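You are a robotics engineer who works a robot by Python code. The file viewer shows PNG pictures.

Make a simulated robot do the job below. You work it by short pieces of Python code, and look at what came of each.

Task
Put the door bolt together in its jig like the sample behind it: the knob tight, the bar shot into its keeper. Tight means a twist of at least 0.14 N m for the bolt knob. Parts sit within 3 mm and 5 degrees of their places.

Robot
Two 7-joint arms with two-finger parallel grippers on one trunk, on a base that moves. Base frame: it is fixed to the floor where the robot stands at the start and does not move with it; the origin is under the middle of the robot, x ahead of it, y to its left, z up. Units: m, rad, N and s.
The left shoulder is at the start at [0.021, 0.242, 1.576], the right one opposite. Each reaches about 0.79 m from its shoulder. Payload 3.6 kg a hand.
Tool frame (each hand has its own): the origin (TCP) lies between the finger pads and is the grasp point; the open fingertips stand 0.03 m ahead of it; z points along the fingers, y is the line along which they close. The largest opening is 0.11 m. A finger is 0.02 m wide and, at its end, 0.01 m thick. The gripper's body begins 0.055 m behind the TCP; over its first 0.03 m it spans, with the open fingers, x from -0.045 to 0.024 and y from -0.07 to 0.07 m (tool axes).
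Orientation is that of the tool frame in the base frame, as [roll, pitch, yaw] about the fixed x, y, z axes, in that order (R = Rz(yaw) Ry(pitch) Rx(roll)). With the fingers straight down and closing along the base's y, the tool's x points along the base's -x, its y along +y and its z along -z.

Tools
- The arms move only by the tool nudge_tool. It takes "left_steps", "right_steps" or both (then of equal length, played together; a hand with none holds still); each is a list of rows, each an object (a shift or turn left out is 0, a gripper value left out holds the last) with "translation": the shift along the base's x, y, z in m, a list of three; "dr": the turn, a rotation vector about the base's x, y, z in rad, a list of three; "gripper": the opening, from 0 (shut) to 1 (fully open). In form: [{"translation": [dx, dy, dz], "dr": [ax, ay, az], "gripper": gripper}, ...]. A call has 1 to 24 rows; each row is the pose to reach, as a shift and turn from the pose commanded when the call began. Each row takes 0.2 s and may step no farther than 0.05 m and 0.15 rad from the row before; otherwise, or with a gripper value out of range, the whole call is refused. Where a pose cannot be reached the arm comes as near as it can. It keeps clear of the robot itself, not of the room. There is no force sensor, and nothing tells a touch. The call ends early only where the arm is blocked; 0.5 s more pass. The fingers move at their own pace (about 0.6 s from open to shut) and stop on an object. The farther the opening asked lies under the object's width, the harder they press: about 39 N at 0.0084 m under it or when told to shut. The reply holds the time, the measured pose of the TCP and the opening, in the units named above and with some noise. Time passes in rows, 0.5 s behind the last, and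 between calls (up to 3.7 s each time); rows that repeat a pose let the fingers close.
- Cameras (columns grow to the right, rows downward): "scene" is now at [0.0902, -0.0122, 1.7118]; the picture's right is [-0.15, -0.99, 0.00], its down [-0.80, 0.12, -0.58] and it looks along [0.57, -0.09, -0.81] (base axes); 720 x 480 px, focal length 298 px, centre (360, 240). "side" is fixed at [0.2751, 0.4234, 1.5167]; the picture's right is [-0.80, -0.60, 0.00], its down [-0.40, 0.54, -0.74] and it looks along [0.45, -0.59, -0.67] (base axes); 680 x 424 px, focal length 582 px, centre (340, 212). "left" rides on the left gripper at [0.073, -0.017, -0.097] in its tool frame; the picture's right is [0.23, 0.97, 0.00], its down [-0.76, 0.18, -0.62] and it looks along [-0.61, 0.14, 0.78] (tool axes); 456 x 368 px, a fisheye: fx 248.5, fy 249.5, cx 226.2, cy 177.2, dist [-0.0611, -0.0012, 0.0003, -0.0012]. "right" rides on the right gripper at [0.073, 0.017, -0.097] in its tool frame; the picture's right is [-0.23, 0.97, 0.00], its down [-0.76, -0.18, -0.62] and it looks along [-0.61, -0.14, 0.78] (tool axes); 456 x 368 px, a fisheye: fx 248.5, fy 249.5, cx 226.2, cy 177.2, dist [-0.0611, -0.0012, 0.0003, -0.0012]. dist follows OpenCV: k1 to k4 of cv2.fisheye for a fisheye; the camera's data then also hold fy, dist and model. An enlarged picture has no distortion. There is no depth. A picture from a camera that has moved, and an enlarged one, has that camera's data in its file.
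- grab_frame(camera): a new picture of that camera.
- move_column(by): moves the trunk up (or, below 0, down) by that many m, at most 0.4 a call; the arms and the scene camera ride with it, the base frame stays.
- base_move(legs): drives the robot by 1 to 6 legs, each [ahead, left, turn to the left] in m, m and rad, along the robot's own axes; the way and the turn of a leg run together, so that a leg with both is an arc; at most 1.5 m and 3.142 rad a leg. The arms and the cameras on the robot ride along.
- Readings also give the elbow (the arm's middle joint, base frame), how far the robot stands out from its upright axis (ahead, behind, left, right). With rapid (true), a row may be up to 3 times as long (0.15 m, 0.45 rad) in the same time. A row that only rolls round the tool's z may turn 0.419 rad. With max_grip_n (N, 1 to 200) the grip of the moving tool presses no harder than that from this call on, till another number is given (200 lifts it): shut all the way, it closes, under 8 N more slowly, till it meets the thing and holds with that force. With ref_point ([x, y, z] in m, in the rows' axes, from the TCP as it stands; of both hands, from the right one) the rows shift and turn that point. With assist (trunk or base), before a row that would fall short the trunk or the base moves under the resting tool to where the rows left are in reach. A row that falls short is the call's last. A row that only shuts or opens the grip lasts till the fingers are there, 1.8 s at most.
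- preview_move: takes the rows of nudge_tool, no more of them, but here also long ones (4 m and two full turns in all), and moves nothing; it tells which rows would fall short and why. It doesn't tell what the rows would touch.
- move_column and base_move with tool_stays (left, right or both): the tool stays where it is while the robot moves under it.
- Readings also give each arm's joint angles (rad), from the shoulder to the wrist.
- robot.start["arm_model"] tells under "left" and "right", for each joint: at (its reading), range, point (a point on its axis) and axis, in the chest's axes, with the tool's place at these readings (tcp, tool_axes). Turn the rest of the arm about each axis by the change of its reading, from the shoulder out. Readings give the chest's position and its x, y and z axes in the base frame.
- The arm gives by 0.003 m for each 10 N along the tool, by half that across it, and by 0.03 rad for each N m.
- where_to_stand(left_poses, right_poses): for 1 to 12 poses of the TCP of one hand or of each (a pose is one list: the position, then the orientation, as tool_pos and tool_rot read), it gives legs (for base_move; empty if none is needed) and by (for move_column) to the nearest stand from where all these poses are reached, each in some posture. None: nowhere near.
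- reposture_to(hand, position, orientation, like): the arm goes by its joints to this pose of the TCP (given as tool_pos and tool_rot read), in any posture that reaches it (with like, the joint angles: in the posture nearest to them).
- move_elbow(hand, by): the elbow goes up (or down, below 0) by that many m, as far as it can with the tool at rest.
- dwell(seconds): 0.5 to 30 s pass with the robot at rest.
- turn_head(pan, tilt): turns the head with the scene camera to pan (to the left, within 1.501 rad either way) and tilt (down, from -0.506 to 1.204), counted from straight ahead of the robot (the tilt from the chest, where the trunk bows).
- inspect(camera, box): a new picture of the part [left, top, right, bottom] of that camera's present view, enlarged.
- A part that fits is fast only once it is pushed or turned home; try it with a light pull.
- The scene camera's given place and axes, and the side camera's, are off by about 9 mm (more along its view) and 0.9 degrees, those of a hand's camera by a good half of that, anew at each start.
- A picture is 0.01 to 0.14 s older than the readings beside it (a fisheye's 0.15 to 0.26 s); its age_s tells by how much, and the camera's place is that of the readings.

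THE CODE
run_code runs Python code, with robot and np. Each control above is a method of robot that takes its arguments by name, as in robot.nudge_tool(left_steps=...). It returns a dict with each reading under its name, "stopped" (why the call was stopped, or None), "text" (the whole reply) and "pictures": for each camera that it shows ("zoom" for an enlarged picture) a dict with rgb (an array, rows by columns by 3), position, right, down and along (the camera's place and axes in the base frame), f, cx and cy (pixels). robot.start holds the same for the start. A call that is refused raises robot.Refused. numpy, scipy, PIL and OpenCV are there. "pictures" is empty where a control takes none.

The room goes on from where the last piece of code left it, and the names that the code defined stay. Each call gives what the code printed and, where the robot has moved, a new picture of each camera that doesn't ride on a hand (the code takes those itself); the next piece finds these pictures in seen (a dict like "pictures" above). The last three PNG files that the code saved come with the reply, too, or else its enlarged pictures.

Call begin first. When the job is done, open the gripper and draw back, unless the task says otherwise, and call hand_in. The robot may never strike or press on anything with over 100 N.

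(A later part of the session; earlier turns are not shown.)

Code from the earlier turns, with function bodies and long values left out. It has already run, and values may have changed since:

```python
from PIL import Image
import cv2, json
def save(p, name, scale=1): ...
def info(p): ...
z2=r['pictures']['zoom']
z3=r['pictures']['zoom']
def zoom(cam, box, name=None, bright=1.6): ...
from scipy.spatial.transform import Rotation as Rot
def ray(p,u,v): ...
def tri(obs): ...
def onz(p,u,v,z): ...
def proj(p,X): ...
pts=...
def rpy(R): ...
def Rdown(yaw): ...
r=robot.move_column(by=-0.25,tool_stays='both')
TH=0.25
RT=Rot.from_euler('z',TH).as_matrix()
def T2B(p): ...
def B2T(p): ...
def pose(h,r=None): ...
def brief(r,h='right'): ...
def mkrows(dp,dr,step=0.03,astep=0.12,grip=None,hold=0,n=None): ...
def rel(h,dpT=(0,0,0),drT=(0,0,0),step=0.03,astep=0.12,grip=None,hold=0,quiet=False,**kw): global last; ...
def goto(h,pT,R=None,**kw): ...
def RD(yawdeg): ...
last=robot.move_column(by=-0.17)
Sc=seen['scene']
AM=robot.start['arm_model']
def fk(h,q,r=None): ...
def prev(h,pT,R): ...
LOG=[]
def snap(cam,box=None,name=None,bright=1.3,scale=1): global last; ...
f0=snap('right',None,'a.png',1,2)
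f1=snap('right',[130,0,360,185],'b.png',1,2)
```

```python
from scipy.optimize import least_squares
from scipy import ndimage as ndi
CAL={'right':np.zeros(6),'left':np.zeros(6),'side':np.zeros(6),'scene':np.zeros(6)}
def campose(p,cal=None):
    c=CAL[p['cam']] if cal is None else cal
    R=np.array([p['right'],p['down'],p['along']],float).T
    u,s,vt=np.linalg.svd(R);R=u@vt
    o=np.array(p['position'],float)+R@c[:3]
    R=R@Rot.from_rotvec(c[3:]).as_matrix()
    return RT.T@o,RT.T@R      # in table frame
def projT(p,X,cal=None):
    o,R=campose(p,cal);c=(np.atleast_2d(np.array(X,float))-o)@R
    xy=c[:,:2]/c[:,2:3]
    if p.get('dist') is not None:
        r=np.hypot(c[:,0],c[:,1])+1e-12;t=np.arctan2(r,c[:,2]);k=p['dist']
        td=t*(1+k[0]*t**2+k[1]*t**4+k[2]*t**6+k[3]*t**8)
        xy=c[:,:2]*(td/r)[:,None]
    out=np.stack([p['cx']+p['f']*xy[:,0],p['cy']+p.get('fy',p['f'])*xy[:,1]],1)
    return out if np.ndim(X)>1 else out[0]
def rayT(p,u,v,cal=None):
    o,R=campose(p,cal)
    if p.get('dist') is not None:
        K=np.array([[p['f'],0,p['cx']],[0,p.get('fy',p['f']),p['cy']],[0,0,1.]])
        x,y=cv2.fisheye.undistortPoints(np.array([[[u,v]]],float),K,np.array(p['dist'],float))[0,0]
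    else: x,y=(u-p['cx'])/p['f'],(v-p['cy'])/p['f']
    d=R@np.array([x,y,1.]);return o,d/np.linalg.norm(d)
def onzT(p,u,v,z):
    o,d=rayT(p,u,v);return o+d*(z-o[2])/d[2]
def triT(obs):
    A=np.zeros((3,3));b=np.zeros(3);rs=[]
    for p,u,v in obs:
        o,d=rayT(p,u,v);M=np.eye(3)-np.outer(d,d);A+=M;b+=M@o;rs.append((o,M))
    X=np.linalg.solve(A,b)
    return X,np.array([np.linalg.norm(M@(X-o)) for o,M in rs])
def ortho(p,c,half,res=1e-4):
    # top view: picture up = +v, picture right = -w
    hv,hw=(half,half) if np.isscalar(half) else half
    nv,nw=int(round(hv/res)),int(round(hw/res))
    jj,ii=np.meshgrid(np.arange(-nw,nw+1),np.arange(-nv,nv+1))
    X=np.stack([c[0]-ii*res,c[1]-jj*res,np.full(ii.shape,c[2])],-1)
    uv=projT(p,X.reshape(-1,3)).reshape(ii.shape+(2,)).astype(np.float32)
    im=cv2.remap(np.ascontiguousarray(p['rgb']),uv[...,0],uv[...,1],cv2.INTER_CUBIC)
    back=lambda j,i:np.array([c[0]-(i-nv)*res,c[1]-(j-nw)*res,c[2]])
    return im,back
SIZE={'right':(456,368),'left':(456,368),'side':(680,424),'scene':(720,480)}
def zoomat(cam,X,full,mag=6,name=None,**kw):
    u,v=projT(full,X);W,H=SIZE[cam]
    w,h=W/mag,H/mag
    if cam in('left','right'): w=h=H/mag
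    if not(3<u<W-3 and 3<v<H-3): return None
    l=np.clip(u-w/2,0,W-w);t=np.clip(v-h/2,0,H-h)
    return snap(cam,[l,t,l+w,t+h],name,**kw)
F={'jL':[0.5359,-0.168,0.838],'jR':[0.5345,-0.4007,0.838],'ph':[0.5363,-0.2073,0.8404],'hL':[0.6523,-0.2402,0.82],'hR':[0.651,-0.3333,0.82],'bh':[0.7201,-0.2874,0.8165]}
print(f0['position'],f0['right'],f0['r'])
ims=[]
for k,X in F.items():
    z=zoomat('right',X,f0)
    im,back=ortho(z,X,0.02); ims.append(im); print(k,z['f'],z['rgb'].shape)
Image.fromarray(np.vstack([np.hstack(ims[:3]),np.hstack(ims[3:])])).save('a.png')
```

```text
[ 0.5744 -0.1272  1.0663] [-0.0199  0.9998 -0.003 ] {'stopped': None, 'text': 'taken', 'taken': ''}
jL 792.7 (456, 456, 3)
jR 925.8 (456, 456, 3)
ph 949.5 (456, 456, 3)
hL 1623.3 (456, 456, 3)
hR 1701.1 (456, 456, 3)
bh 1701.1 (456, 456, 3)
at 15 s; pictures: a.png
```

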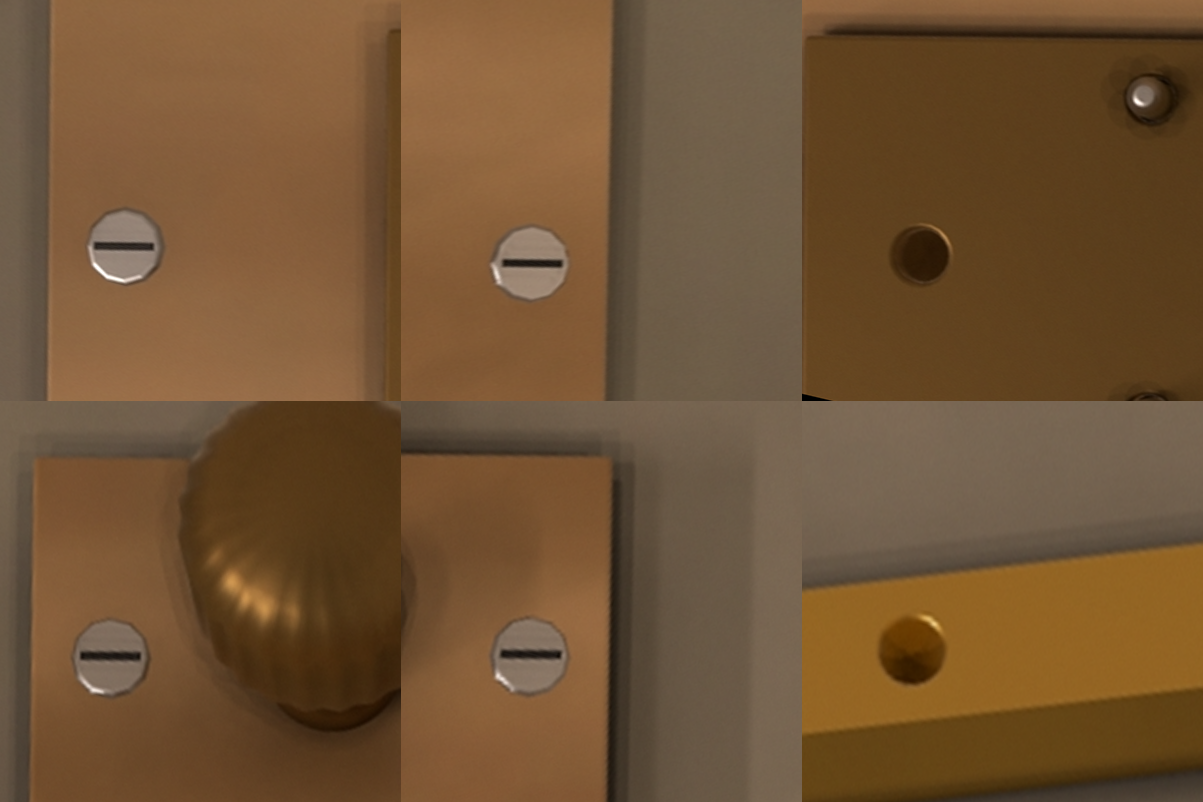

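```python
F={'jL':[0.5313,-0.160,0.838],'jR':[0.5282,-0.3937,0.838],'ph':[0.5309,-0.1993,0.8404],'hL':[0.6467,-0.2312,0.82],'hR':[0.6454,-0.326,0.82],'bh':[0.7153,-0.2785,0.8165]}
DS=[]
def collect(cam='right',keys=None,h='right'):
    global last
    last=robot.dwell(seconds=0.5)
    f=snap(cam);d={'full':f,'z':{},'read':last}
    for k in (keys or F):
        z=zoomat(cam,F[k],f)
        if z is not None: d['z'][k]=z
    DS.append(d);return d
collect()
for pT,yaw in [([0.57,-0.27,0.95],0),([0.56,-0.22,0.93],-45),([0.58,-0.23,0.95],-90),([0.59,-0.29,0.95],-120),([0.56,-0.29,0.93],0),([0.58,-0.30,0.95],45),([0.59,-0.31,0.96],90),([0.57,-0.25,0.94],135),([0.56,-0.28,0.95],180)]:
    goto('right',pT,RD(yaw),astep=0.14)
    d=collect();print(list(d['z']))
ims=[cv2.resize(d['full']['rgb'],(342,276)) for d in DS]
ims+= [ims[0]*0]*(12-len(ims))
Image.fromarray(np.vstack([np.hstack(ims[i*4:i*4+4]) for i in range(3)])).save('a.png')
```

```text
t=16.8 right T=[ 0.5708 -0.2697  0.9492] yaw=-0.02 zaxisT=[ 0.001   0.0016 -1.    ] w=0.1105 q=[0.337, -0.058, 0.098, 1.436, 0.672, -2.171, 0.668] elbT=[ 0.2846 -0.2455  1.1202] stopped=None
['jL', 'jR', 'ph', 'hL', 'hR', 'bh']
t=18.8 right T=[ 0.5589 -0.2191  0.9306] yaw=-45.18 zaxisT=[-0.004   0.0003 -1.    ] w=0.1105 q=[0.297, -0.143, 0.042, 1.414, 0.555, -2.082, 1.475] elbT=[ 0.2689 -0.2181  1.1182] stopped=None
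['jL', 'jR', 'ph', 'hL', 'hR', 'bh']
t=21.1 right T=[ 0.5791 -0.2313  0.9502] yaw=-90.10 zaxisT=[ 0.0046  0.004  -1.    ] w=0.1105 q=[0.368, -0.173, 0.122, 1.395, 0.531, -2.128, 2.218] elbT=[ 0.2895 -0.2138  1.127 ] stopped=None
['jL', 'jR', 'ph', 'hL', 'hR', 'bh']
t=22.7 right T=[ 0.5887 -0.291   0.9505] yaw=-119.78 zaxisT=[-0.0037 -0.0013 -1.    ] w=0.1105 q=[0.436, -0.154, 0.309, 1.337, 0.452, -2.096, 2.545] elbT=[ 0.3089 -0.2226  1.1314] stopped=None
['jL', 'jR', 'ph', 'hL', 'hR', 'bh']
t=26.7 right T=[ 0.5615 -0.29    0.9298] yaw=-0.14 zaxisT=[ 0.003   0.0066 -1.    ] w=0.1105 q=[0.314, 0.227, -0.194, 1.412, 0.96, -2.037, 0.834] elbT=[ 0.2706 -0.3289  1.125 ] stopped=None
['jL', 'jR', 'ph', 'hL', 'hR', 'bh']
t=28.7 right T=[ 0.5804 -0.2983  0.9497] yaw=44.90 zaxisT=[ 0.0018 -0.0047 -1.    ] w=0.1105 q=[0.412, 0.344, -0.34, 1.384, 1.114, -2.037, 0.148] elbT=[ 0.2976 -0.3613  1.141 ] stopped=None
['jL', 'ph', 'hL', 'hR', 'bh']
t=30.8 right T=[ 0.5888 -0.3112  0.9596] yaw=90.16 zaxisT=[ 0.0006  0.002  -1.    ] w=0.1105 q=[0.48, 0.445, -0.461, 1.365, 1.23, -1.99, -0.606] elbT=[ 0.3081 -0.3867  1.1595] stopped=None
['jL', 'ph', 'hL', 'hR', 'bh']
t=33.0 right T=[ 0.57   -0.2503  0.9403] yaw=135.14 zaxisT=[-0.0004 -0.0047 -1.    ] w=0.1105 q=[0.487, 0.421, -0.654, 1.407, 1.211, -1.913, -1.241] elbT=[ 0.308  -0.3749  1.1551] stopped=None
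['jL', 'jR', 'ph', 'hL', 'bh']
t=35.0 right T=[ 0.5595 -0.2785  0.95  ] yaw=-179.77 zaxisT=[-0.001   0.0076 -1.    ] w=0.1105 q=[0.49, 0.553, -0.709, 1.489, 1.309, -1.869, -2.016] elbT=[ 0.3003 -0.4107  1.1699] stopped=None
['jL', 'jR', 'ph', 'hL']
at 36 s; pictures: scene, side, a.png
```

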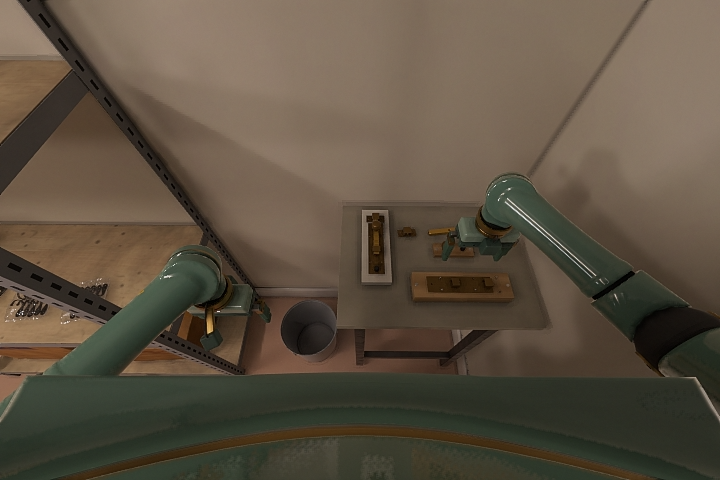

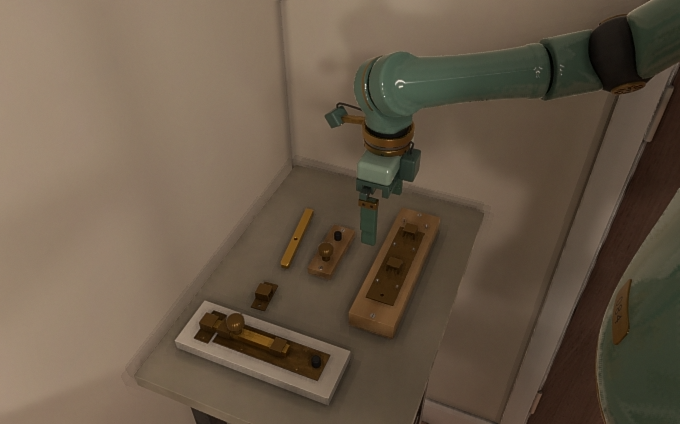

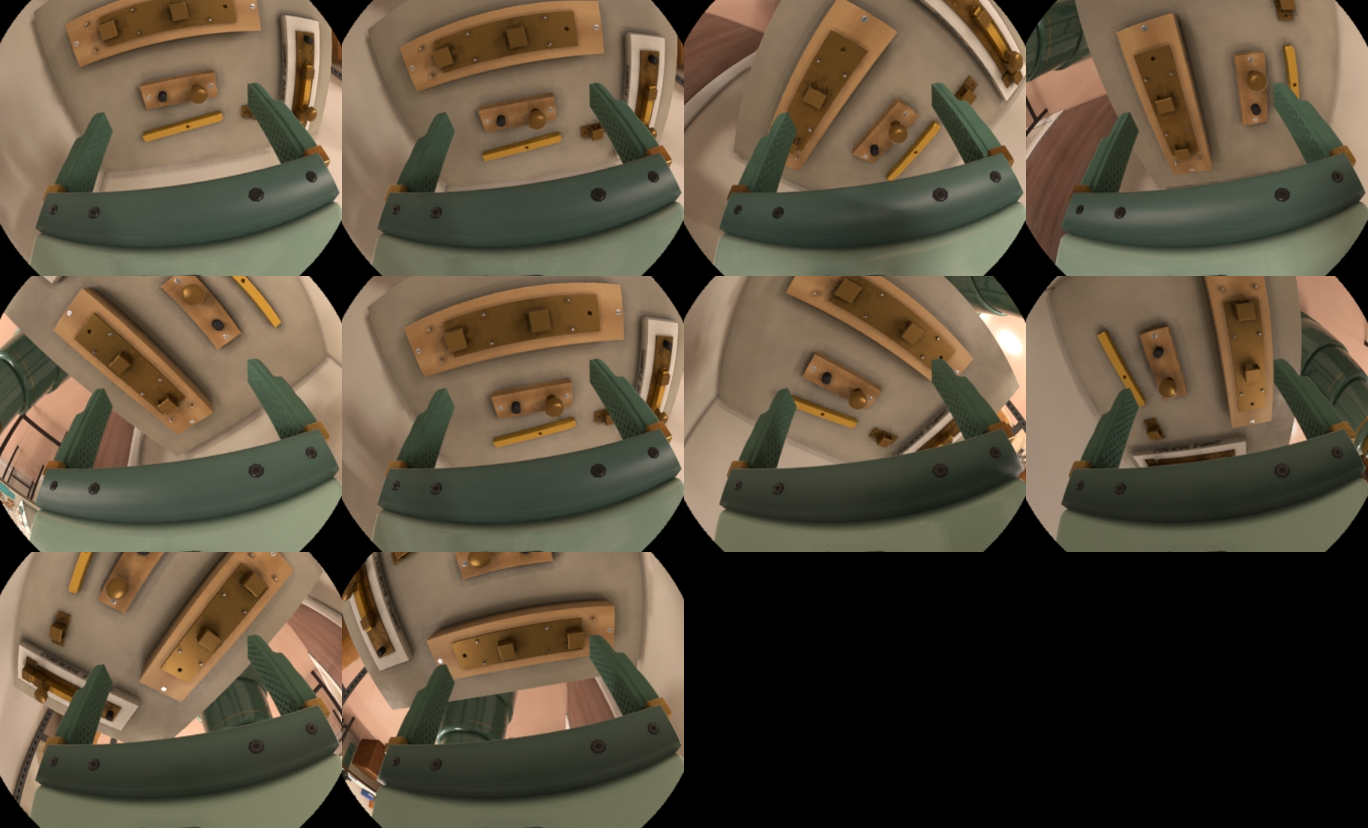

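```python
last=robot.move_elbow(hand='right',by=-0.04); brief(last); print(last['stands out'])
def find_screw(p,X,half=0.016,res=1e-4):
    im,back=ortho(p,X,half,res);f=im.astype(float)+1
    ratio=cv2.GaussianBlur(f[...,2],(0,0),1.5)/cv2.GaussianBlur(f[...,0],(0,0),1.5)
    m=(ratio>0.68)&(f.sum(2)>12)
    m=ndi.binary_fill_holes(ndi.binary_closing(m,iterations=3))
    m=ndi.binary_opening(m,iterations=4)
    lab,n=ndi.label(m);best=None
    for i in range(1,n+1):
        mm=lab==i;a=mm.sum()*res*res*1e6
        if 28<a<65:
            c=ndi.center_of_mass(mm);ii,jj=np.nonzero(mm)
            if np.hypot(ii-c[0],jj-c[1]).max()*res<0.0052: best=(mm,c)
    if best is None: return None,im
    mm,c=best;g=f.mean(2)
    I,J=np.indices(g.shape)
    sel=(abs(I-c[0])*res<0.0016)&(np.hypot(I-c[0],J-c[1])*res<0.0036)&ndi.binary_erosion(mm,iterations=2)
    hi=np.percentile(g[sel],70);lo=np.percentile(g[sel],5)
    wgt=np.clip((0.5*(hi+lo)+0.15*(hi-lo)-g)/(0.3*(hi-lo)),0,1)*sel
    cs=ndi.center_of_mass(wgt)
    im=im.copy();cv2.circle(im,(int(round(cs[1])),int(round(cs[0]))),3,(255,0,0),-1)
    return back(cs[1],cs[0]),im
def find_hole(p,X,rad,half=0.016,res=1e-4,search=0.012):
    im,back=ortho(p,X,half,res);g=np.log(cv2.GaussianBlur(im.astype(np.float32).mean(2),(0,0),1.2)+5)
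    gx=cv2.Sobel(g,cv2.CV_32F,1,0);gy=cv2.Sobel(g,cv2.CV_32F,0,1)
    mag=np.hypot(gx,gy);s=np.minimum(mag,0.15)/(mag+1e-6);gx*=s;gy*=s
    best=(-1,)
    for rr in np.arange(rad*0.9,rad*1.11,0.00005)/res:
        n=int(rr+4);I,J=np.mgrid[-n:n+1,-n:n+1];d=np.hypot(I,J)+1e-6
        ring=np.exp(-(d-rr)**2/2);ring/=ring.sum()
        sc=cv2.filter2D(gx,-1,(ring*J/d).astype(np.float32))+cv2.filter2D(gy,-1,(ring*I/d).astype(np.float32))
        I,J=np.indices(sc.shape);sc[np.hypot(I-sc.shape[0]//2,J-sc.shape[1]//2)*res>search]=0
        i,j=np.unravel_index(sc.argmax(),sc.shape)
        if sc[i,j]>best[0]:
            w=np.clip(sc[i-2:i+3,j-2:j+3]-0.8*sc[i,j],0,None);c=ndi.center_of_mass(w)
            best=(sc[i,j],j-2+c[1],i-2+c[0],rr)
    im=im.copy();cv2.circle(im,(int(round(best[1])),int(round(best[2]))),int(round(best[3])),(0,255,0),1)
    cv2.putText(im,f'{best[0]:.3f} {best[3]*res*1e3:.2f}',(3,20),0,0.6,(255,255,255),1)
    return (back(best[1],best[2]) if best[0]>0.06 else None),im
RAD={'ph':0.0028,'bh':0.0033}
def detect(DSl,name='a.png'):
    OBS=[];rows=[]
    for di,d in enumerate(DSl):
        row=[]
        for k in F:
            if k in d['z']:
                z=d['z'][k]
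                X,im=find_hole(z,F[k],RAD[k]) if k in RAD else find_screw(z,F[k])
                if X is not None: OBS.append((di,k,z,projT(z,X)))
                else: cv2.line(im,(0,0),(50,50),(255,0,0),5)
                row.append(cv2.resize(im,(160,160),interpolation=cv2.INTER_AREA))
            else: row.append(np.zeros((160,160,3),np.uint8))
        rows.append(np.vstack(row))
    Image.fromarray(np.hstack(rows)).save(name);return OBS
OBS=detect(DS);print(len(OBS))
```

```text
t=36.7 right T=[ 0.56   -0.2785  0.9497] yaw=-180.06 zaxisT=[-0.001   0.0016 -1.    ] w=0.1105 q=[0.353, 0.34, -0.361, 1.487, 1.133, -2.08, -2.122] elbT=[ 0.2837 -0.3569  1.133 ] stopped=None
[0.53, 0.314, 0.488, 0.406]
52
at 37 s; pictures: scene, side, a.png
```

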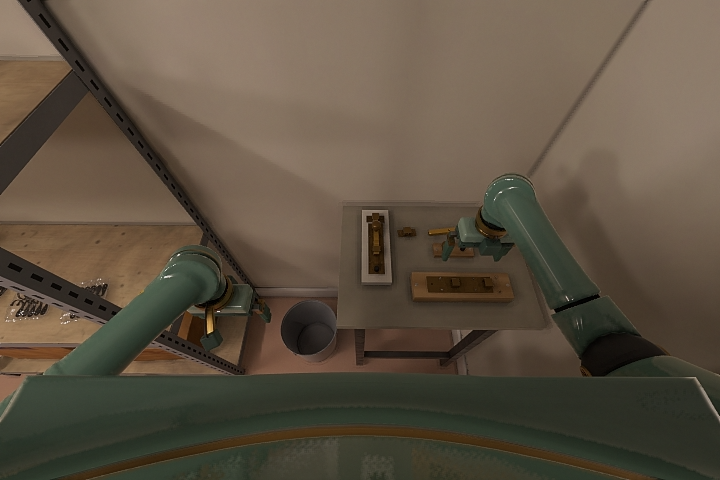

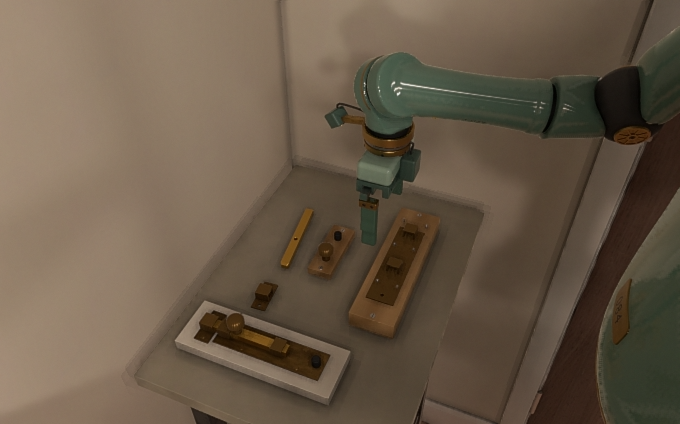

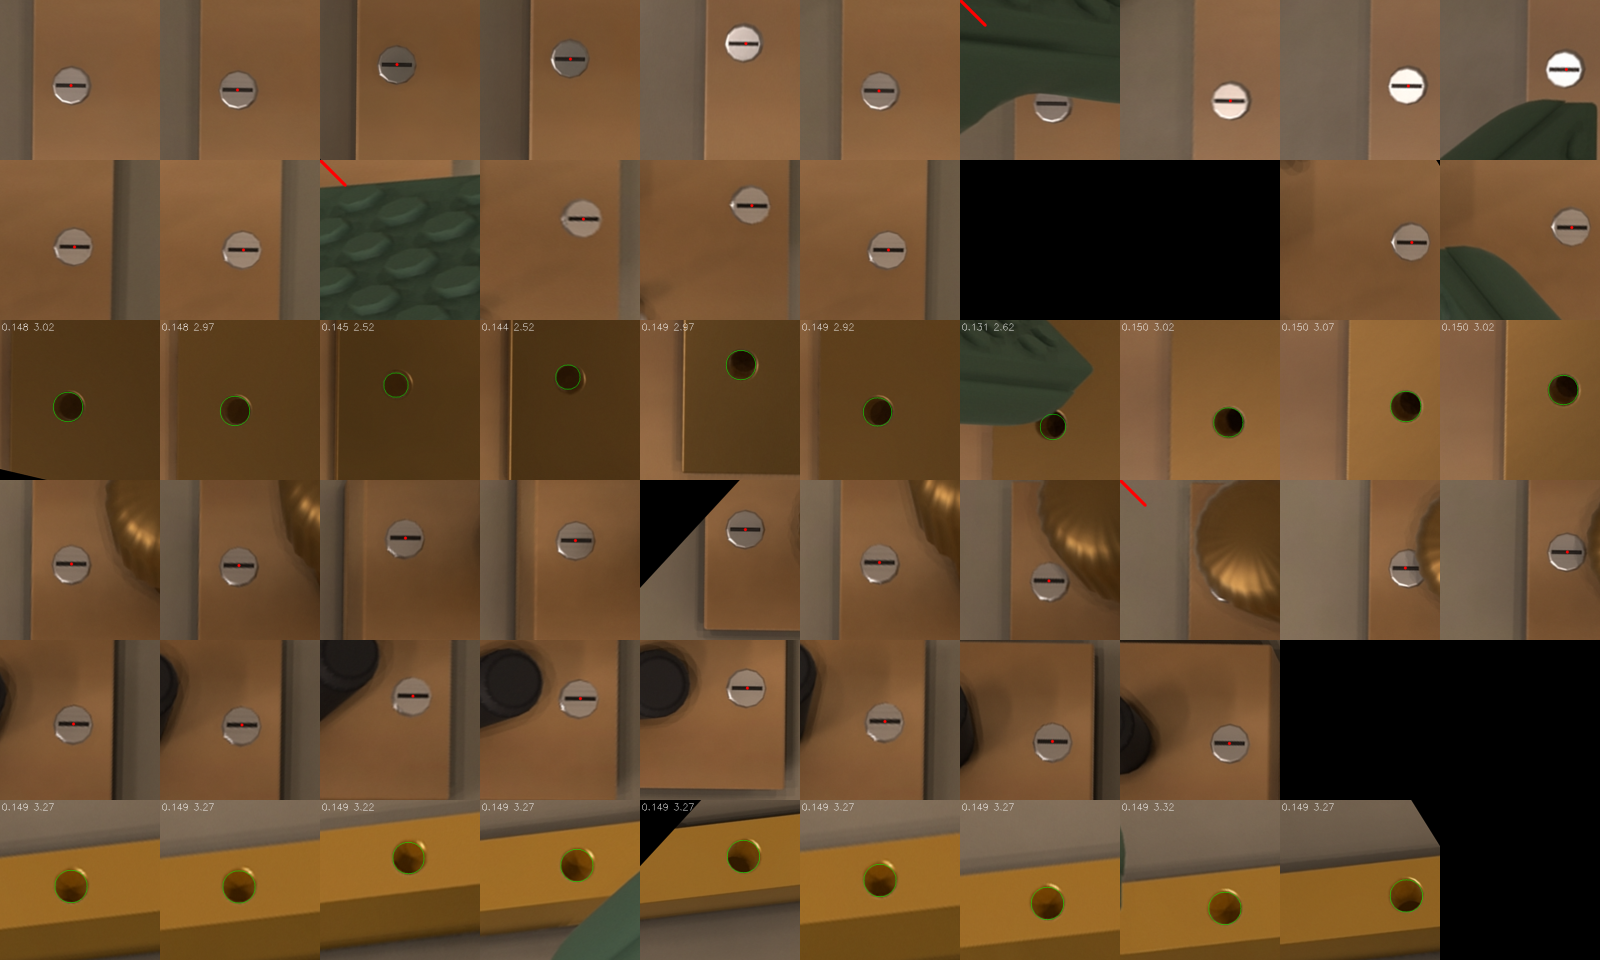

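```python
def RTilt(yaw,rv): return Rot.from_rotvec(T2B(np.radians(rv))).as_matrix()@RD(yaw)
goto('right',[0.57,-0.26,0.95],RD(90),astep=0.14)
for pT,yaw,rv in [([0.57,-0.27,0.95],0,(0,0,0)),([0.58,-0.27,0.93],0,(0,-30,0)),([0.57,-0.25,0.94],0,(25,-15,0)),([0.57,-0.29,0.94],0,(-25,-15,0)),([0.58,-0.28,0.94],-80,(-25,-10,0))]:
    goto('right',pT,RTilt(yaw,rv),astep=0.14)
    d=collect()
goto('right',[0.58,-0.27,0.96],RD(-45),astep=0.14)
OB2=detect(DS[10:]);OBS=[o for o in OBS if (o[0],o[1]) not in [(2,'ph'),(3,'ph'),(6,'ph'),(8,'hL')]]+[(o[0]+10,)+o[1:] for o in OB2]
def BA(OBS,sp=0.0003,sr=0.001):
    keys=list(F);nd=max(o[0] for o in OBS)+1
    def unpack(x): return x[:6],x[6:6+3*len(keys)].reshape(-1,3),x[6+3*len(keys):].reshape(-1,6)
    def res(x):
        c,P,E=unpack(x);out=[]
        for di,k,z,uv in OBS:
            X=P[keys.index(k)];o,R=campose(z,c)
            out+=list((projT(z,X,c+E[di])-uv)/z['f']*np.linalg.norm(X-o)/0.00015)
        return np.r_[out,(E[:,:3]/sp).ravel(),(E[:,3:]/sr).ravel(),c[:3]/0.006,c[3:]/0.01]
    x0=np.r_[CAL['right'],np.array([F[k] for k in keys]).ravel(),np.zeros(6*nd)]
    s=least_squares(res,x0,loss='soft_l1',f_scale=2,x_scale=1e-3)
    c,P,E=unpack(s.x);cov=np.linalg.inv(s.jac.T@s.jac);sd=np.sqrt(np.diag(cov))
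    print('cal',c,'sd',sd[:6]);
    for i,k in enumerate(keys): print(k,P[i],sd[6+3*i:9+3*i])
    print('E',E*1e3);rr=s.fun[:2*len(OBS)].reshape(-1,2)*0.15;print('rms mm',rr.std(),[(OBS[i][0],OBS[i][1],rr[i].round(2)) for i in range(len(OBS)) if abs(rr[i]).max()>0.3])
    return c,dict(zip(keys,P)),E
c,Pn,E=BA(OBS)
```

```text
t=39.4 right T=[ 0.5714 -0.2605  0.9512] yaw=89.87 zaxisT=[-0.0006  0.002  -1.    ] w=0.1105 q=[0.337, 0.028, -0.037, 1.44, 0.806, -2.183, -0.768] elbT=[ 0.2839 -0.2665  1.1182] stopped=None
t=42.3 right T=[ 0.5691 -0.2695  0.949 ] yaw=-0.14 zaxisT=[-0.002  -0.0056 -1.    ] w=0.1105 q=[0.349, -0.157, 0.218, 1.436, 0.518, -2.143, 0.55] elbT=[ 0.2847 -0.2182  1.1213] stopped=None
t=44.0 right T=[ 0.5785 -0.2696  0.9301] yaw=-0.01 zaxisT=[ 0.496   0.0034 -0.8683] w=0.1105 q=[0.047, 0.0, 0.03, 1.648, 0.407, -1.365, 0.354] elbT=[ 0.195  -0.2609  1.0949] stopped=None
t=45.6 right T=[ 0.5707 -0.251   0.9396] yaw=3.67 zaxisT=[ 0.2574  0.4133 -0.8735] w=0.1105 q=[0.187, 0.012, 0.204, 1.517, 1.023, -1.812, 0.372] elbT=[ 0.2371 -0.2728  1.1013] stopped=None
t=48.0 right T=[ 0.5717 -0.2893  0.942 ] yaw=-3.55 zaxisT=[ 0.2524 -0.4187 -0.8723] w=0.1105 q=[0.185, 0.0, -0.166, 1.527, 0.117, -1.803, 0.723] elbT=[ 0.2379 -0.2561  1.1028] stopped=None
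t=50.8 right T=[ 0.5793 -0.28    0.9392] yaw=-78.88 zaxisT=[ 0.1689 -0.4204 -0.8915] w=0.1105 q=[0.255, -0.12, -0.051, 1.429, 0.028, -1.834, 2.035] elbT=[ 0.2591 -0.2231  1.1097] stopped=None
t=52.9 right T=[ 0.5795 -0.2703  0.9602] yaw=-45.07 zaxisT=[ 0.0004  0.0004 -1.    ] w=0.1105 q=[0.377, -0.105, 0.157, 1.429, 0.623, -2.201, 1.421] elbT=[ 0.2957 -0.2322  1.1221] stopped=None
cal [-0.005  -0.0002  0.0097  0.0068  0.0049 -0.0062] sd [0.0002 0.0004 0.0005 0.0006 0.0013 0.0014]
jL [ 0.5313 -0.1658  0.8322] [0.0003 0.0005 0.0008]
jR [ 0.5302 -0.398   0.8324] [0.0003 0.0006 0.0008]
ph [ 0.5311 -0.2042  0.8346] [0.0003 0.0003 0.0008]
hL [ 0.6452 -0.2357  0.8163] [0.0003 0.0002 0.0008]
hR [ 0.6448 -0.3291  0.8164] [0.0003 0.0003 0.0009]
bh [ 0.7114 -0.2813  0.8135] [0.0006 0.0003 0.0009]
E [[-0.594  -0.4228 -0.2104  0.9309 -0.2774 -2.1307]
 [ 0.2097 -0.1059 -0.092  -0.0633  0.9249 -0.5301]
 [-0.6183 -0.506  -0.0291  0.9911 -1.0055 -0.3972]
 [ 0.7298 -0.112  -0.0648 -0.1563  0.6247  1.0451]
 [-0.3163  0.438  -0.1659 -0.1657 -2.2762 -0.1186]
 [ 0.9418 -0.1255  0.369   0.6632  1.0046  0.1507]
 [ 0.3286  0.1783  0.0627 -0.4588  1.0575 -0.0849]
 [ 0.152   0.2101 -0.3615 -0.6813  0.9353 -0.1717]
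 [ 0.3417  0.3766 -0.4417 -0.2123  0.9538  0.534 ]
 [-0.0112 -0.2852 -0.5147  1.0468  0.1807  0.1191]
 [-0.8681  0.317   1.1918 -1.1521 -1.7958  0.4778]
 [-0.1011 -0.1082  0.0981 -0.3223 -0.5219  0.3745]
 [-0.2055 -0.3033  0.5879  0.5421  0.3734 -0.4035]
 [ 0.1528  0.4381 -0.0351 -0.5495 -0.4643  0.5411]
 [-0.1507  0.0406  0.1375 -0.2156 -0.5241  0.0043]]
rms mm 1.1403142654670817 [(10, 'hL', array([-8.58, 10.51]))]
at 53 s; pictures: scene, side, a.png
```

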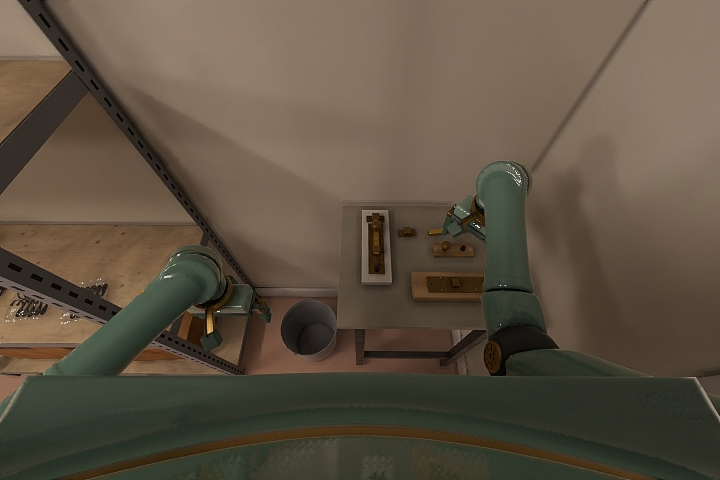

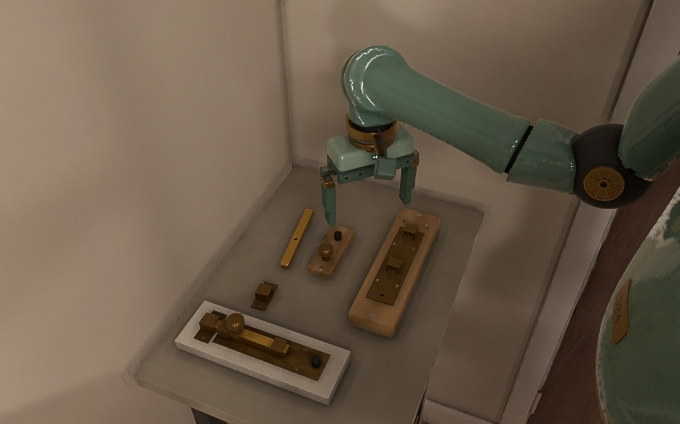

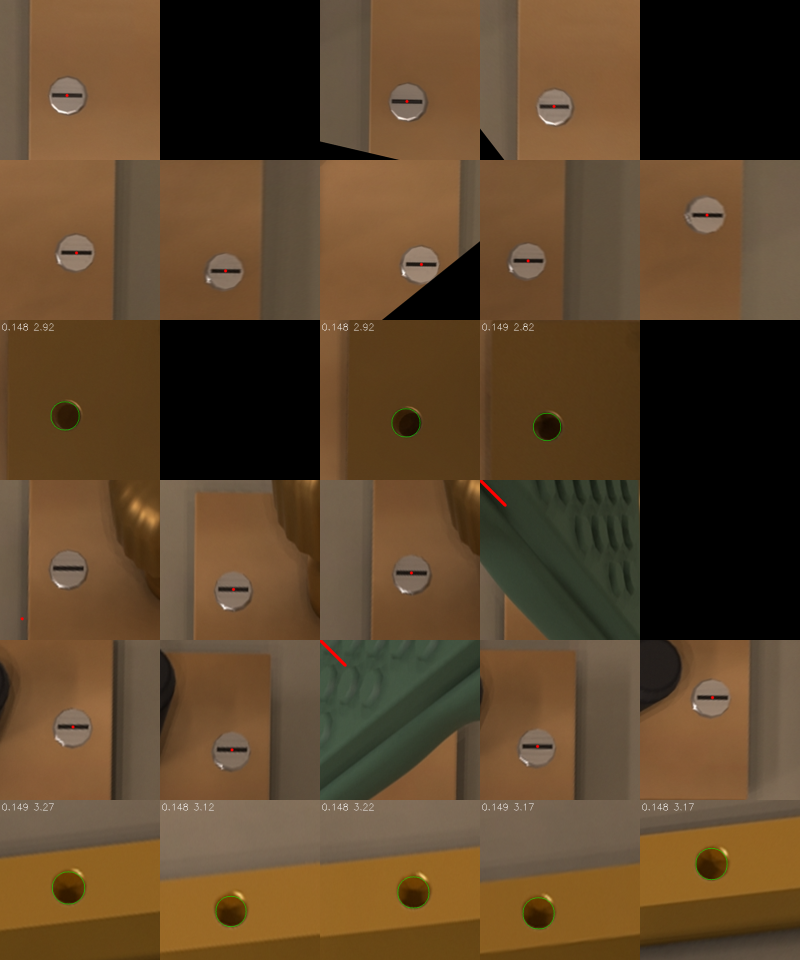

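```python
OBS=[o for o in OBS if (o[0],o[1])!=(10,'hL')]
c,Pn,E=BA(OBS,0.0005,0.001)
CAL['right']=c;F={k:v.copy() for k,v in Pn.items()}
def refine(p,obs,prior=(0.01,0.02)):
    c0=CAL[p['cam']].copy()
    def res(c):
        out=[]
        for X,z,uv in obs:
            o,R=campose(z,c);out+=list((projT(z,X,c)-uv)/z['f']*np.linalg.norm(X-o)/0.00015)
        return np.r_[out,(c-c0)[:3]/prior[0],(c-c0)[3:]/prior[1]]
    s=least_squares(res,c0,x_scale=1e-3);print('refine',s.x,(s.fun[:-6]*0.15).round(2));return s.x
pix={'bh':(200.5,124),'jL':(419,341),'jR':(551,57),'ph':(444,283),'hL':(271,206),'hR':(334,100)}
z2['cam']='side'
CAL['side']=refine(z2,[(F[k],z2,np.array(v)) for k,v in pix.items()])
fs=snap('side');obs=[];ims=[]
for k in F:
    z=zoomat('side',F[k],fs)
    X,im=find_hole(z,F[k],RAD[k],half=0.008,search=0.003) if k in RAD else find_screw(z,F[k],half=0.008)
    ims.append(im)
    if X is not None: obs.append((F[k],z,projT(z,X)))
Image.fromarray(np.hstack(ims)).save('a.png')
CAL['side']=refine(z,obs)
```

```text
cal [-0.0049 -0.0004  0.0092  0.0067  0.0041 -0.0061] sd [0.0003 0.0005 0.0008 0.0006 0.0013 0.0015]
jL [ 0.5311 -0.1652  0.8315] [0.0004 0.0007 0.0011]
jR [ 0.5299 -0.3986  0.8316] [0.0004 0.0008 0.0011]
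ph [ 0.5308 -0.2038  0.8339] [0.0004 0.0005 0.0011]
hL [ 0.6457 -0.2355  0.8154] [0.0005 0.0003 0.0012]
hR [ 0.6451 -0.3294  0.8155] [0.0005 0.0004 0.0012]
bh [ 0.7122 -0.2814  0.8126] [0.0008 0.0003 0.0012]
E [[-0.7716 -0.333  -0.2571  0.4012  0.2709 -1.7197]
 [ 0.3023 -0.1298 -0.0953 -0.2662  0.7313 -0.5857]
 [-0.6658 -0.8721 -0.0522  0.5396 -0.3594 -0.1657]
 [ 0.8918 -0.1805 -0.2297 -0.0202  0.2093  0.8295]
 [-0.3452  0.6105 -0.1623  0.1557 -1.6574  0.1727]
 [ 1.016  -0.216   0.431   0.5587  0.4453  0.0004]
 [ 0.367   0.2463  0.1384 -0.1908  0.4537 -0.0802]
 [ 0.1734  0.2762 -0.6274 -0.332   0.6171 -0.0513]
 [ 0.3897  0.5142 -0.3698 -0.2356  0.6631  0.3231]
 [ 0.0556 -0.2995 -0.5661  0.442   0.1364  0.2514]
 [-0.929   0.4144  1.2702 -0.5897 -1.2251  0.4269]
 [-0.1811 -0.1935  0.1753 -0.3176 -0.3888  0.3584]
 [-0.2177 -0.4106  0.682   0.3323  0.4696 -0.4375]
 [ 0.1583  0.4626 -0.0354 -0.2914 -0.4994  0.2605]
 [-0.2327  0.0637  0.1719 -0.1004 -0.2744 -0.0039]]
rms mm 0.05161008811897027 []
refine [-0.0013  0.0005  0.0053 -0.0018  0.0011  0.0038] [ 0.05  0.52 -0.12 -0.19  0.02  0.08  0.17  0.39 -0.04 -0.44 -0.08 -0.37]
refine [-0.0021  0.0006  0.0035 -0.0017  0.0022  0.0044] [ 0.02 -0.12 -0.04  0.04 -0.02  0.13  0.17 -0.17 -0.12  0.12]
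at 53 s; pictures: a.png
```

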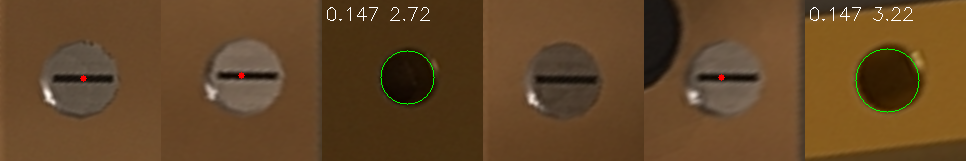

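```python
_campose0=campose
def campose(p,cal=None):
    if cal is None: cal=p.get('cal')
    return _campose0(p,cal)
for i,d in enumerate(DS):
    d['full']['cal']=c+E[i]
    for z in d['z'].values(): z['cal']=c+E[i]
def locate(cam='right',keys=None,show=None,verbose=True):
    f=snap(cam);obs=[];ims=[];used=[]
    for k in (keys or F):
        z=zoomat(cam,F[k],f)
        if z is None: continue
        X,im=find_hole(z,F[k],RAD[k],half=0.009,search=0.004) if k in RAD else find_screw(z,F[k],half=0.009)
        ims.append(im)
        if X is not None and np.linalg.norm(X-F[k])<0.004: obs.append((F[k],z,projT(z,X)));used.append(k)
    c0=CAL[cam]
    def res(c):
        out=[]
        for X,z,uv in obs:
            o,R=campose(z,c);out+=list((projT(z,X,c)-uv)/z['f']*np.linalg.norm(X-o)/0.00012)
        return np.r_[out,(c-c0)[:3]/0.0006,(c-c0)[3:]/0.0012]
    s=least_squares(res,c0,x_scale=1e-3,loss='soft_l1',f_scale=2)
    if verbose: print('locate',used,((s.x-c0)*1e3).round(2),'res',(s.fun[:-6]*0.12).round(2))
    f['cal']=s.x
    if show: Image.fromarray(np.hstack(ims)).save(show)
    return f
def zat(f,X,mag=6,name=None,**kw):
    z=zoomat(f['cam'],X,f,mag,name,**kw)
    if z is not None and f.get('cal') is not None: z['cal']=f['cal']
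    return z
def gridded(p,cn,half,res=1e-4,step=0.005,bright=1.5):
    im,back=ortho(p,cn,half,res);im=np.clip(255*(im/255.*bright)**0.85,0,255).astype(np.uint8).copy()
    H,W=im.shape[:2];ov=im.copy()
    for v in np.arange(np.ceil(back(0,H-1)[0]/step),back(0,0)[0]/step)*step:
        i=int(round((back(0,0)[0]-v)/res));cv2.line(ov,(0,i),(W,i),(0,255,255),1);cv2.putText(im,f'{v*1e3:.0f}',(2,i-2),0,0.4,(255,255,255),1);cv2.putText(ov,f'{v*1e3:.0f}',(2,i-2),0,0.4,(255,255,255),1)
    for w in np.arange(np.ceil(back(W-1,0)[1]/step),back(0,0)[1]/step)*step:
        j=int(round((back(0,0)[1]-w)/res));cv2.line(ov,(j,0),(j,H),(0,255,255),1);cv2.putText(im,f'{w*1e3:.0f}',(j+2,12),0,0.4,(255,255,255),1);cv2.putText(ov,f'{w*1e3:.0f}',(j+2,12),0,0.4,(255,255,255),1)
    return cv2.addWeighted(im,0.75,ov,0.25,0)
def out(name,*rows):
    rs=[np.hstack(r) if isinstance(r,(list,tuple)) else r for r in rows];W=max(r.shape[1] for r in rs)
    Image.fromarray(np.vstack([np.pad(r,((0,0),(0,W-r.shape[1]),(0,0))) for r in rs])).save(name)
def big(p,s=2,bright=1.5):
    a=np.clip(255*(p['rgb']/255.*bright)**0.85,0,255).astype(np.uint8)
    return cv2.resize(a,None,fx=s,fy=s,interpolation=cv2.INTER_CUBIC)
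goto('right',[0.545,-0.27,0.915],RD(-90),astep=0.14);last=robot.dwell(seconds=0.5)
fA=locate()
gA1=zat(fA,[0.5305,-0.27,0.845],4);gA2=zat(fA,[0.5305,-0.355,0.845],4)
out('a.png',[big(gA1),big(gA2)])
sG1=zat(fs,[0.5305,-0.27,0.845]);
out('b.png',big(sG1));out('c.png',big(fA))
```

```text
t=54.4 right T=[ 0.544  -0.2705  0.9141] yaw=-90.45 zaxisT=[-0.0016  0.003  -1.    ] w=0.1105 q=[0.264, -0.145, 0.209, 1.44, 0.49, -2.025, 2.066] elbT=[ 0.2612 -0.2232  1.1111] stopped=None
locate ['jR', 'ph', 'hL', 'bh'] [-0.34 -0.03 -0.84  0.84 -0.19  0.34] res [ 0.22 -0.08 -0.3  -0.11  0.08  0.07 -0.03  0.07]
at 55 s; pictures: scene, side, a.png, b.png, c.png
```

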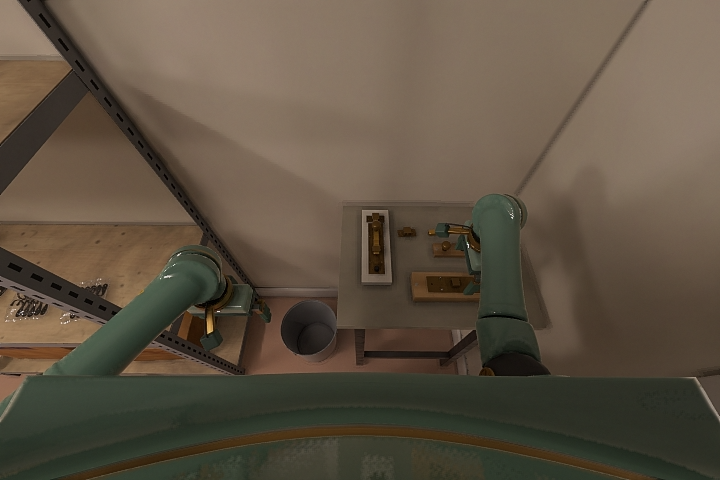

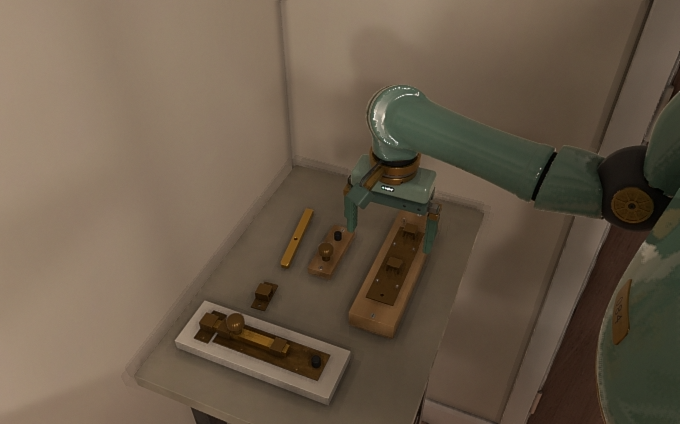

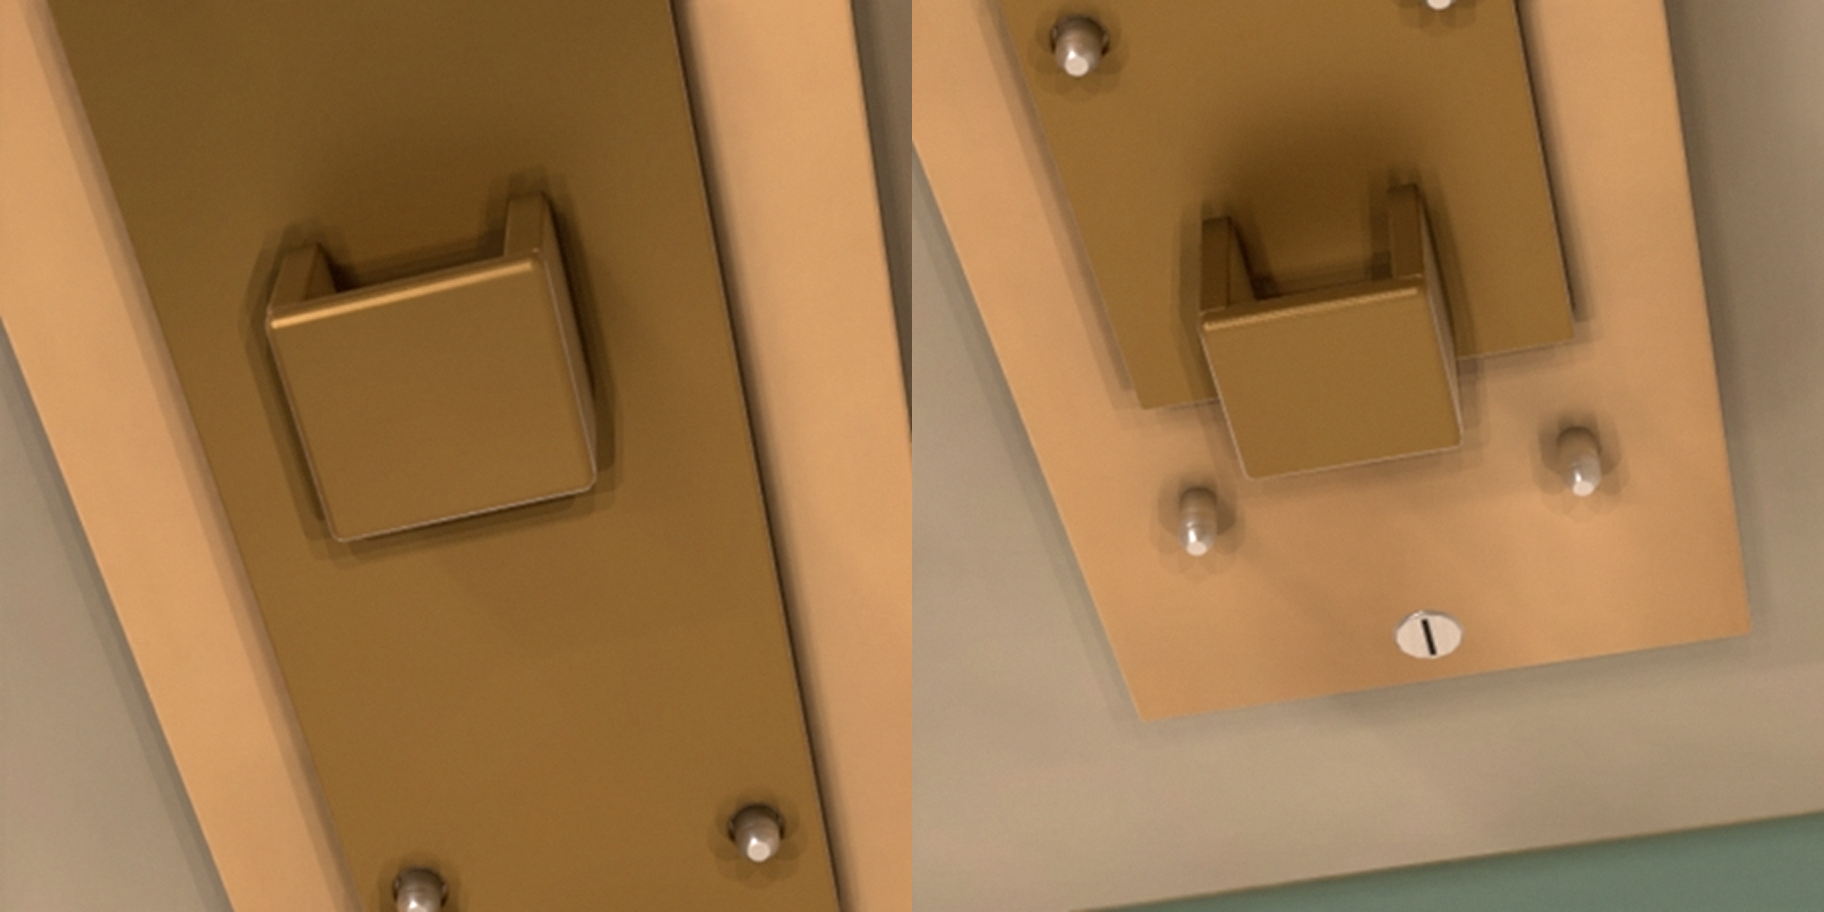

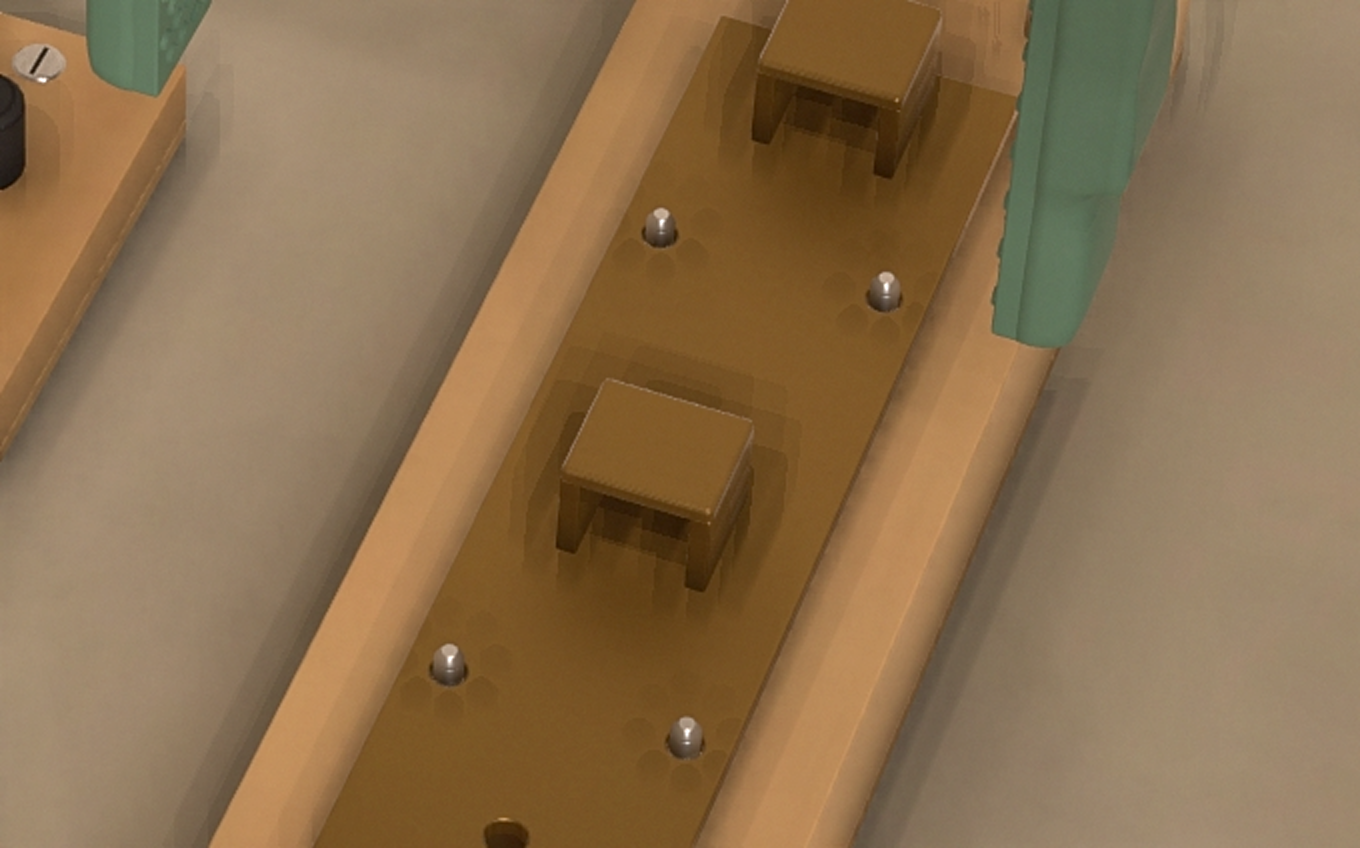

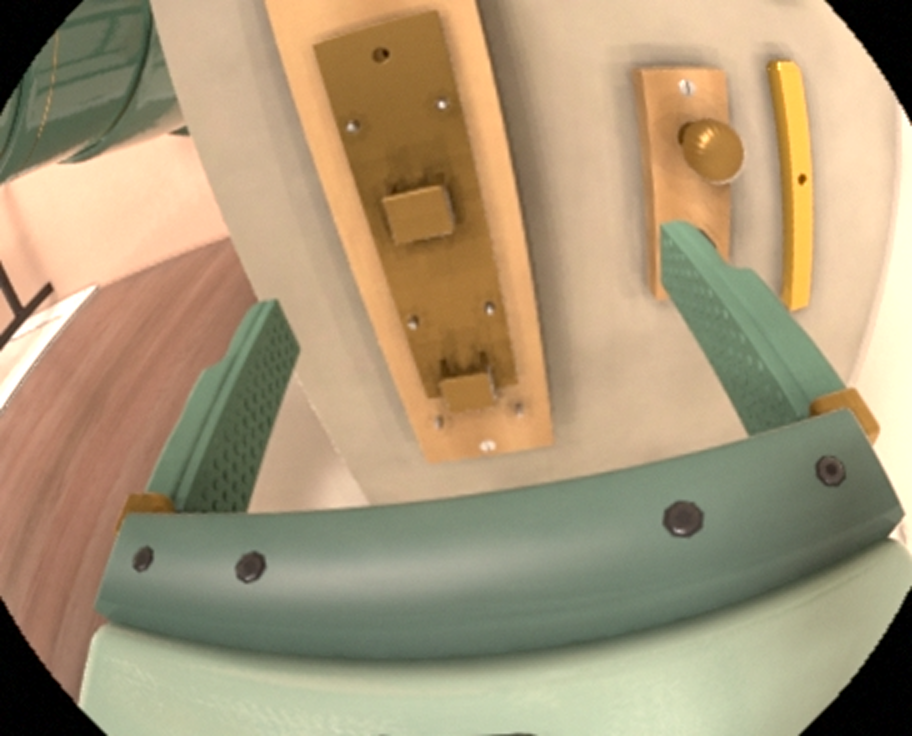

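```python
def H2(p,u,v,s=2): return (p,(u+0.5)/s-0.5,(v+0.5)/s-0.5)
for n,a,b in [('top -v near',(268,325),(712,516)),('top +v near',(541,262),(561,470)),('top +v far',(597,485),(608,380)),('top -v far',(338,542),(753,421)),('leg -v out',(287,248),(704,590)),('leg -v in',(319,243),(685,585)),('leg+v in',(510,196),(574,553)),('leg+v out',(543,191),(556,547)),('pin',(760,850),(660,213))]:
    print(n,*triT([H2(gA1,*a),H2(sG1,*b)]))
for n,a,b in [('pin',(1078,65),(886,277)),('leg -v out',(1202,220),(893,179)),('leg -v in',(1229,217),(874,174)),('leg+v in',(1392,188),(769,144)),('leg+v out',(1418,185),(752,139)),('top-v',(1202,325),(902,105)),('top+v',(1423,286),(757,67))]:
    print(n,*triT([H2(gA2,a[0]-912,a[1]),H2(sG1,*b)]))
for a in [(448,650),(687,722)]: print('pin',onzT(*H2(sG1,*a),0.8385))
sK=zat(fs,[0.708,-0.145,0.81]);sB=zat(fs,[0.69,-0.28,0.81]);
out('a.png',big(sK));out('b.png',big(sB))
bA=zat(fA,[0.707,-0.222,0.81],6);kA=zat(fA,[0.645,-0.258,0.83],5)
out('c.png',[big(bA),big(kA)])
```

```text
top -v near [ 0.5204 -0.2526  0.8486] [0.0001 0.0001]
top +v near [ 0.5408 -0.2524  0.8491] [0.0001 0.0001]
top +v far [ 0.5406 -0.2701  0.8486] [0.0002 0.0002]
top -v far [ 0.5205 -0.2697  0.8494] [0. 0.]
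leg -v out [ 0.5204 -0.2517  0.8351] [0.0001 0.0001]
leg -v in [ 0.523  -0.2519  0.8349] [0. 0.]
leg+v in [ 0.5381 -0.2517  0.8349] [0. 0.]
leg+v out [ 0.5407 -0.252   0.8347] [0. 0.]
pin [ 0.5464 -0.3114  0.8389] [0.0001 0.0001]
pin [ 0.5143 -0.3116  0.8386] [0.0001 0.0001]
leg -v out [ 0.5198 -0.334   0.8344] [0.0002 0.0002]
leg -v in [ 0.5225 -0.3339  0.8346] [0.0001 0.0001]
leg+v in [ 0.5379 -0.3345  0.8341] [0.0002 0.0002]
leg+v out [ 0.5403 -0.3345  0.8341] [0.0001 0.0001]
top-v [ 0.5199 -0.3351  0.8479] [0. 0.]
top+v [ 0.5402 -0.3336  0.8492] [0.0002 0.0002]
pin [ 0.5468 -0.2267  0.8385]
pin [ 0.5147 -0.2268  0.8385]
at 55 s; pictures: a.png, b.png, c.png
```

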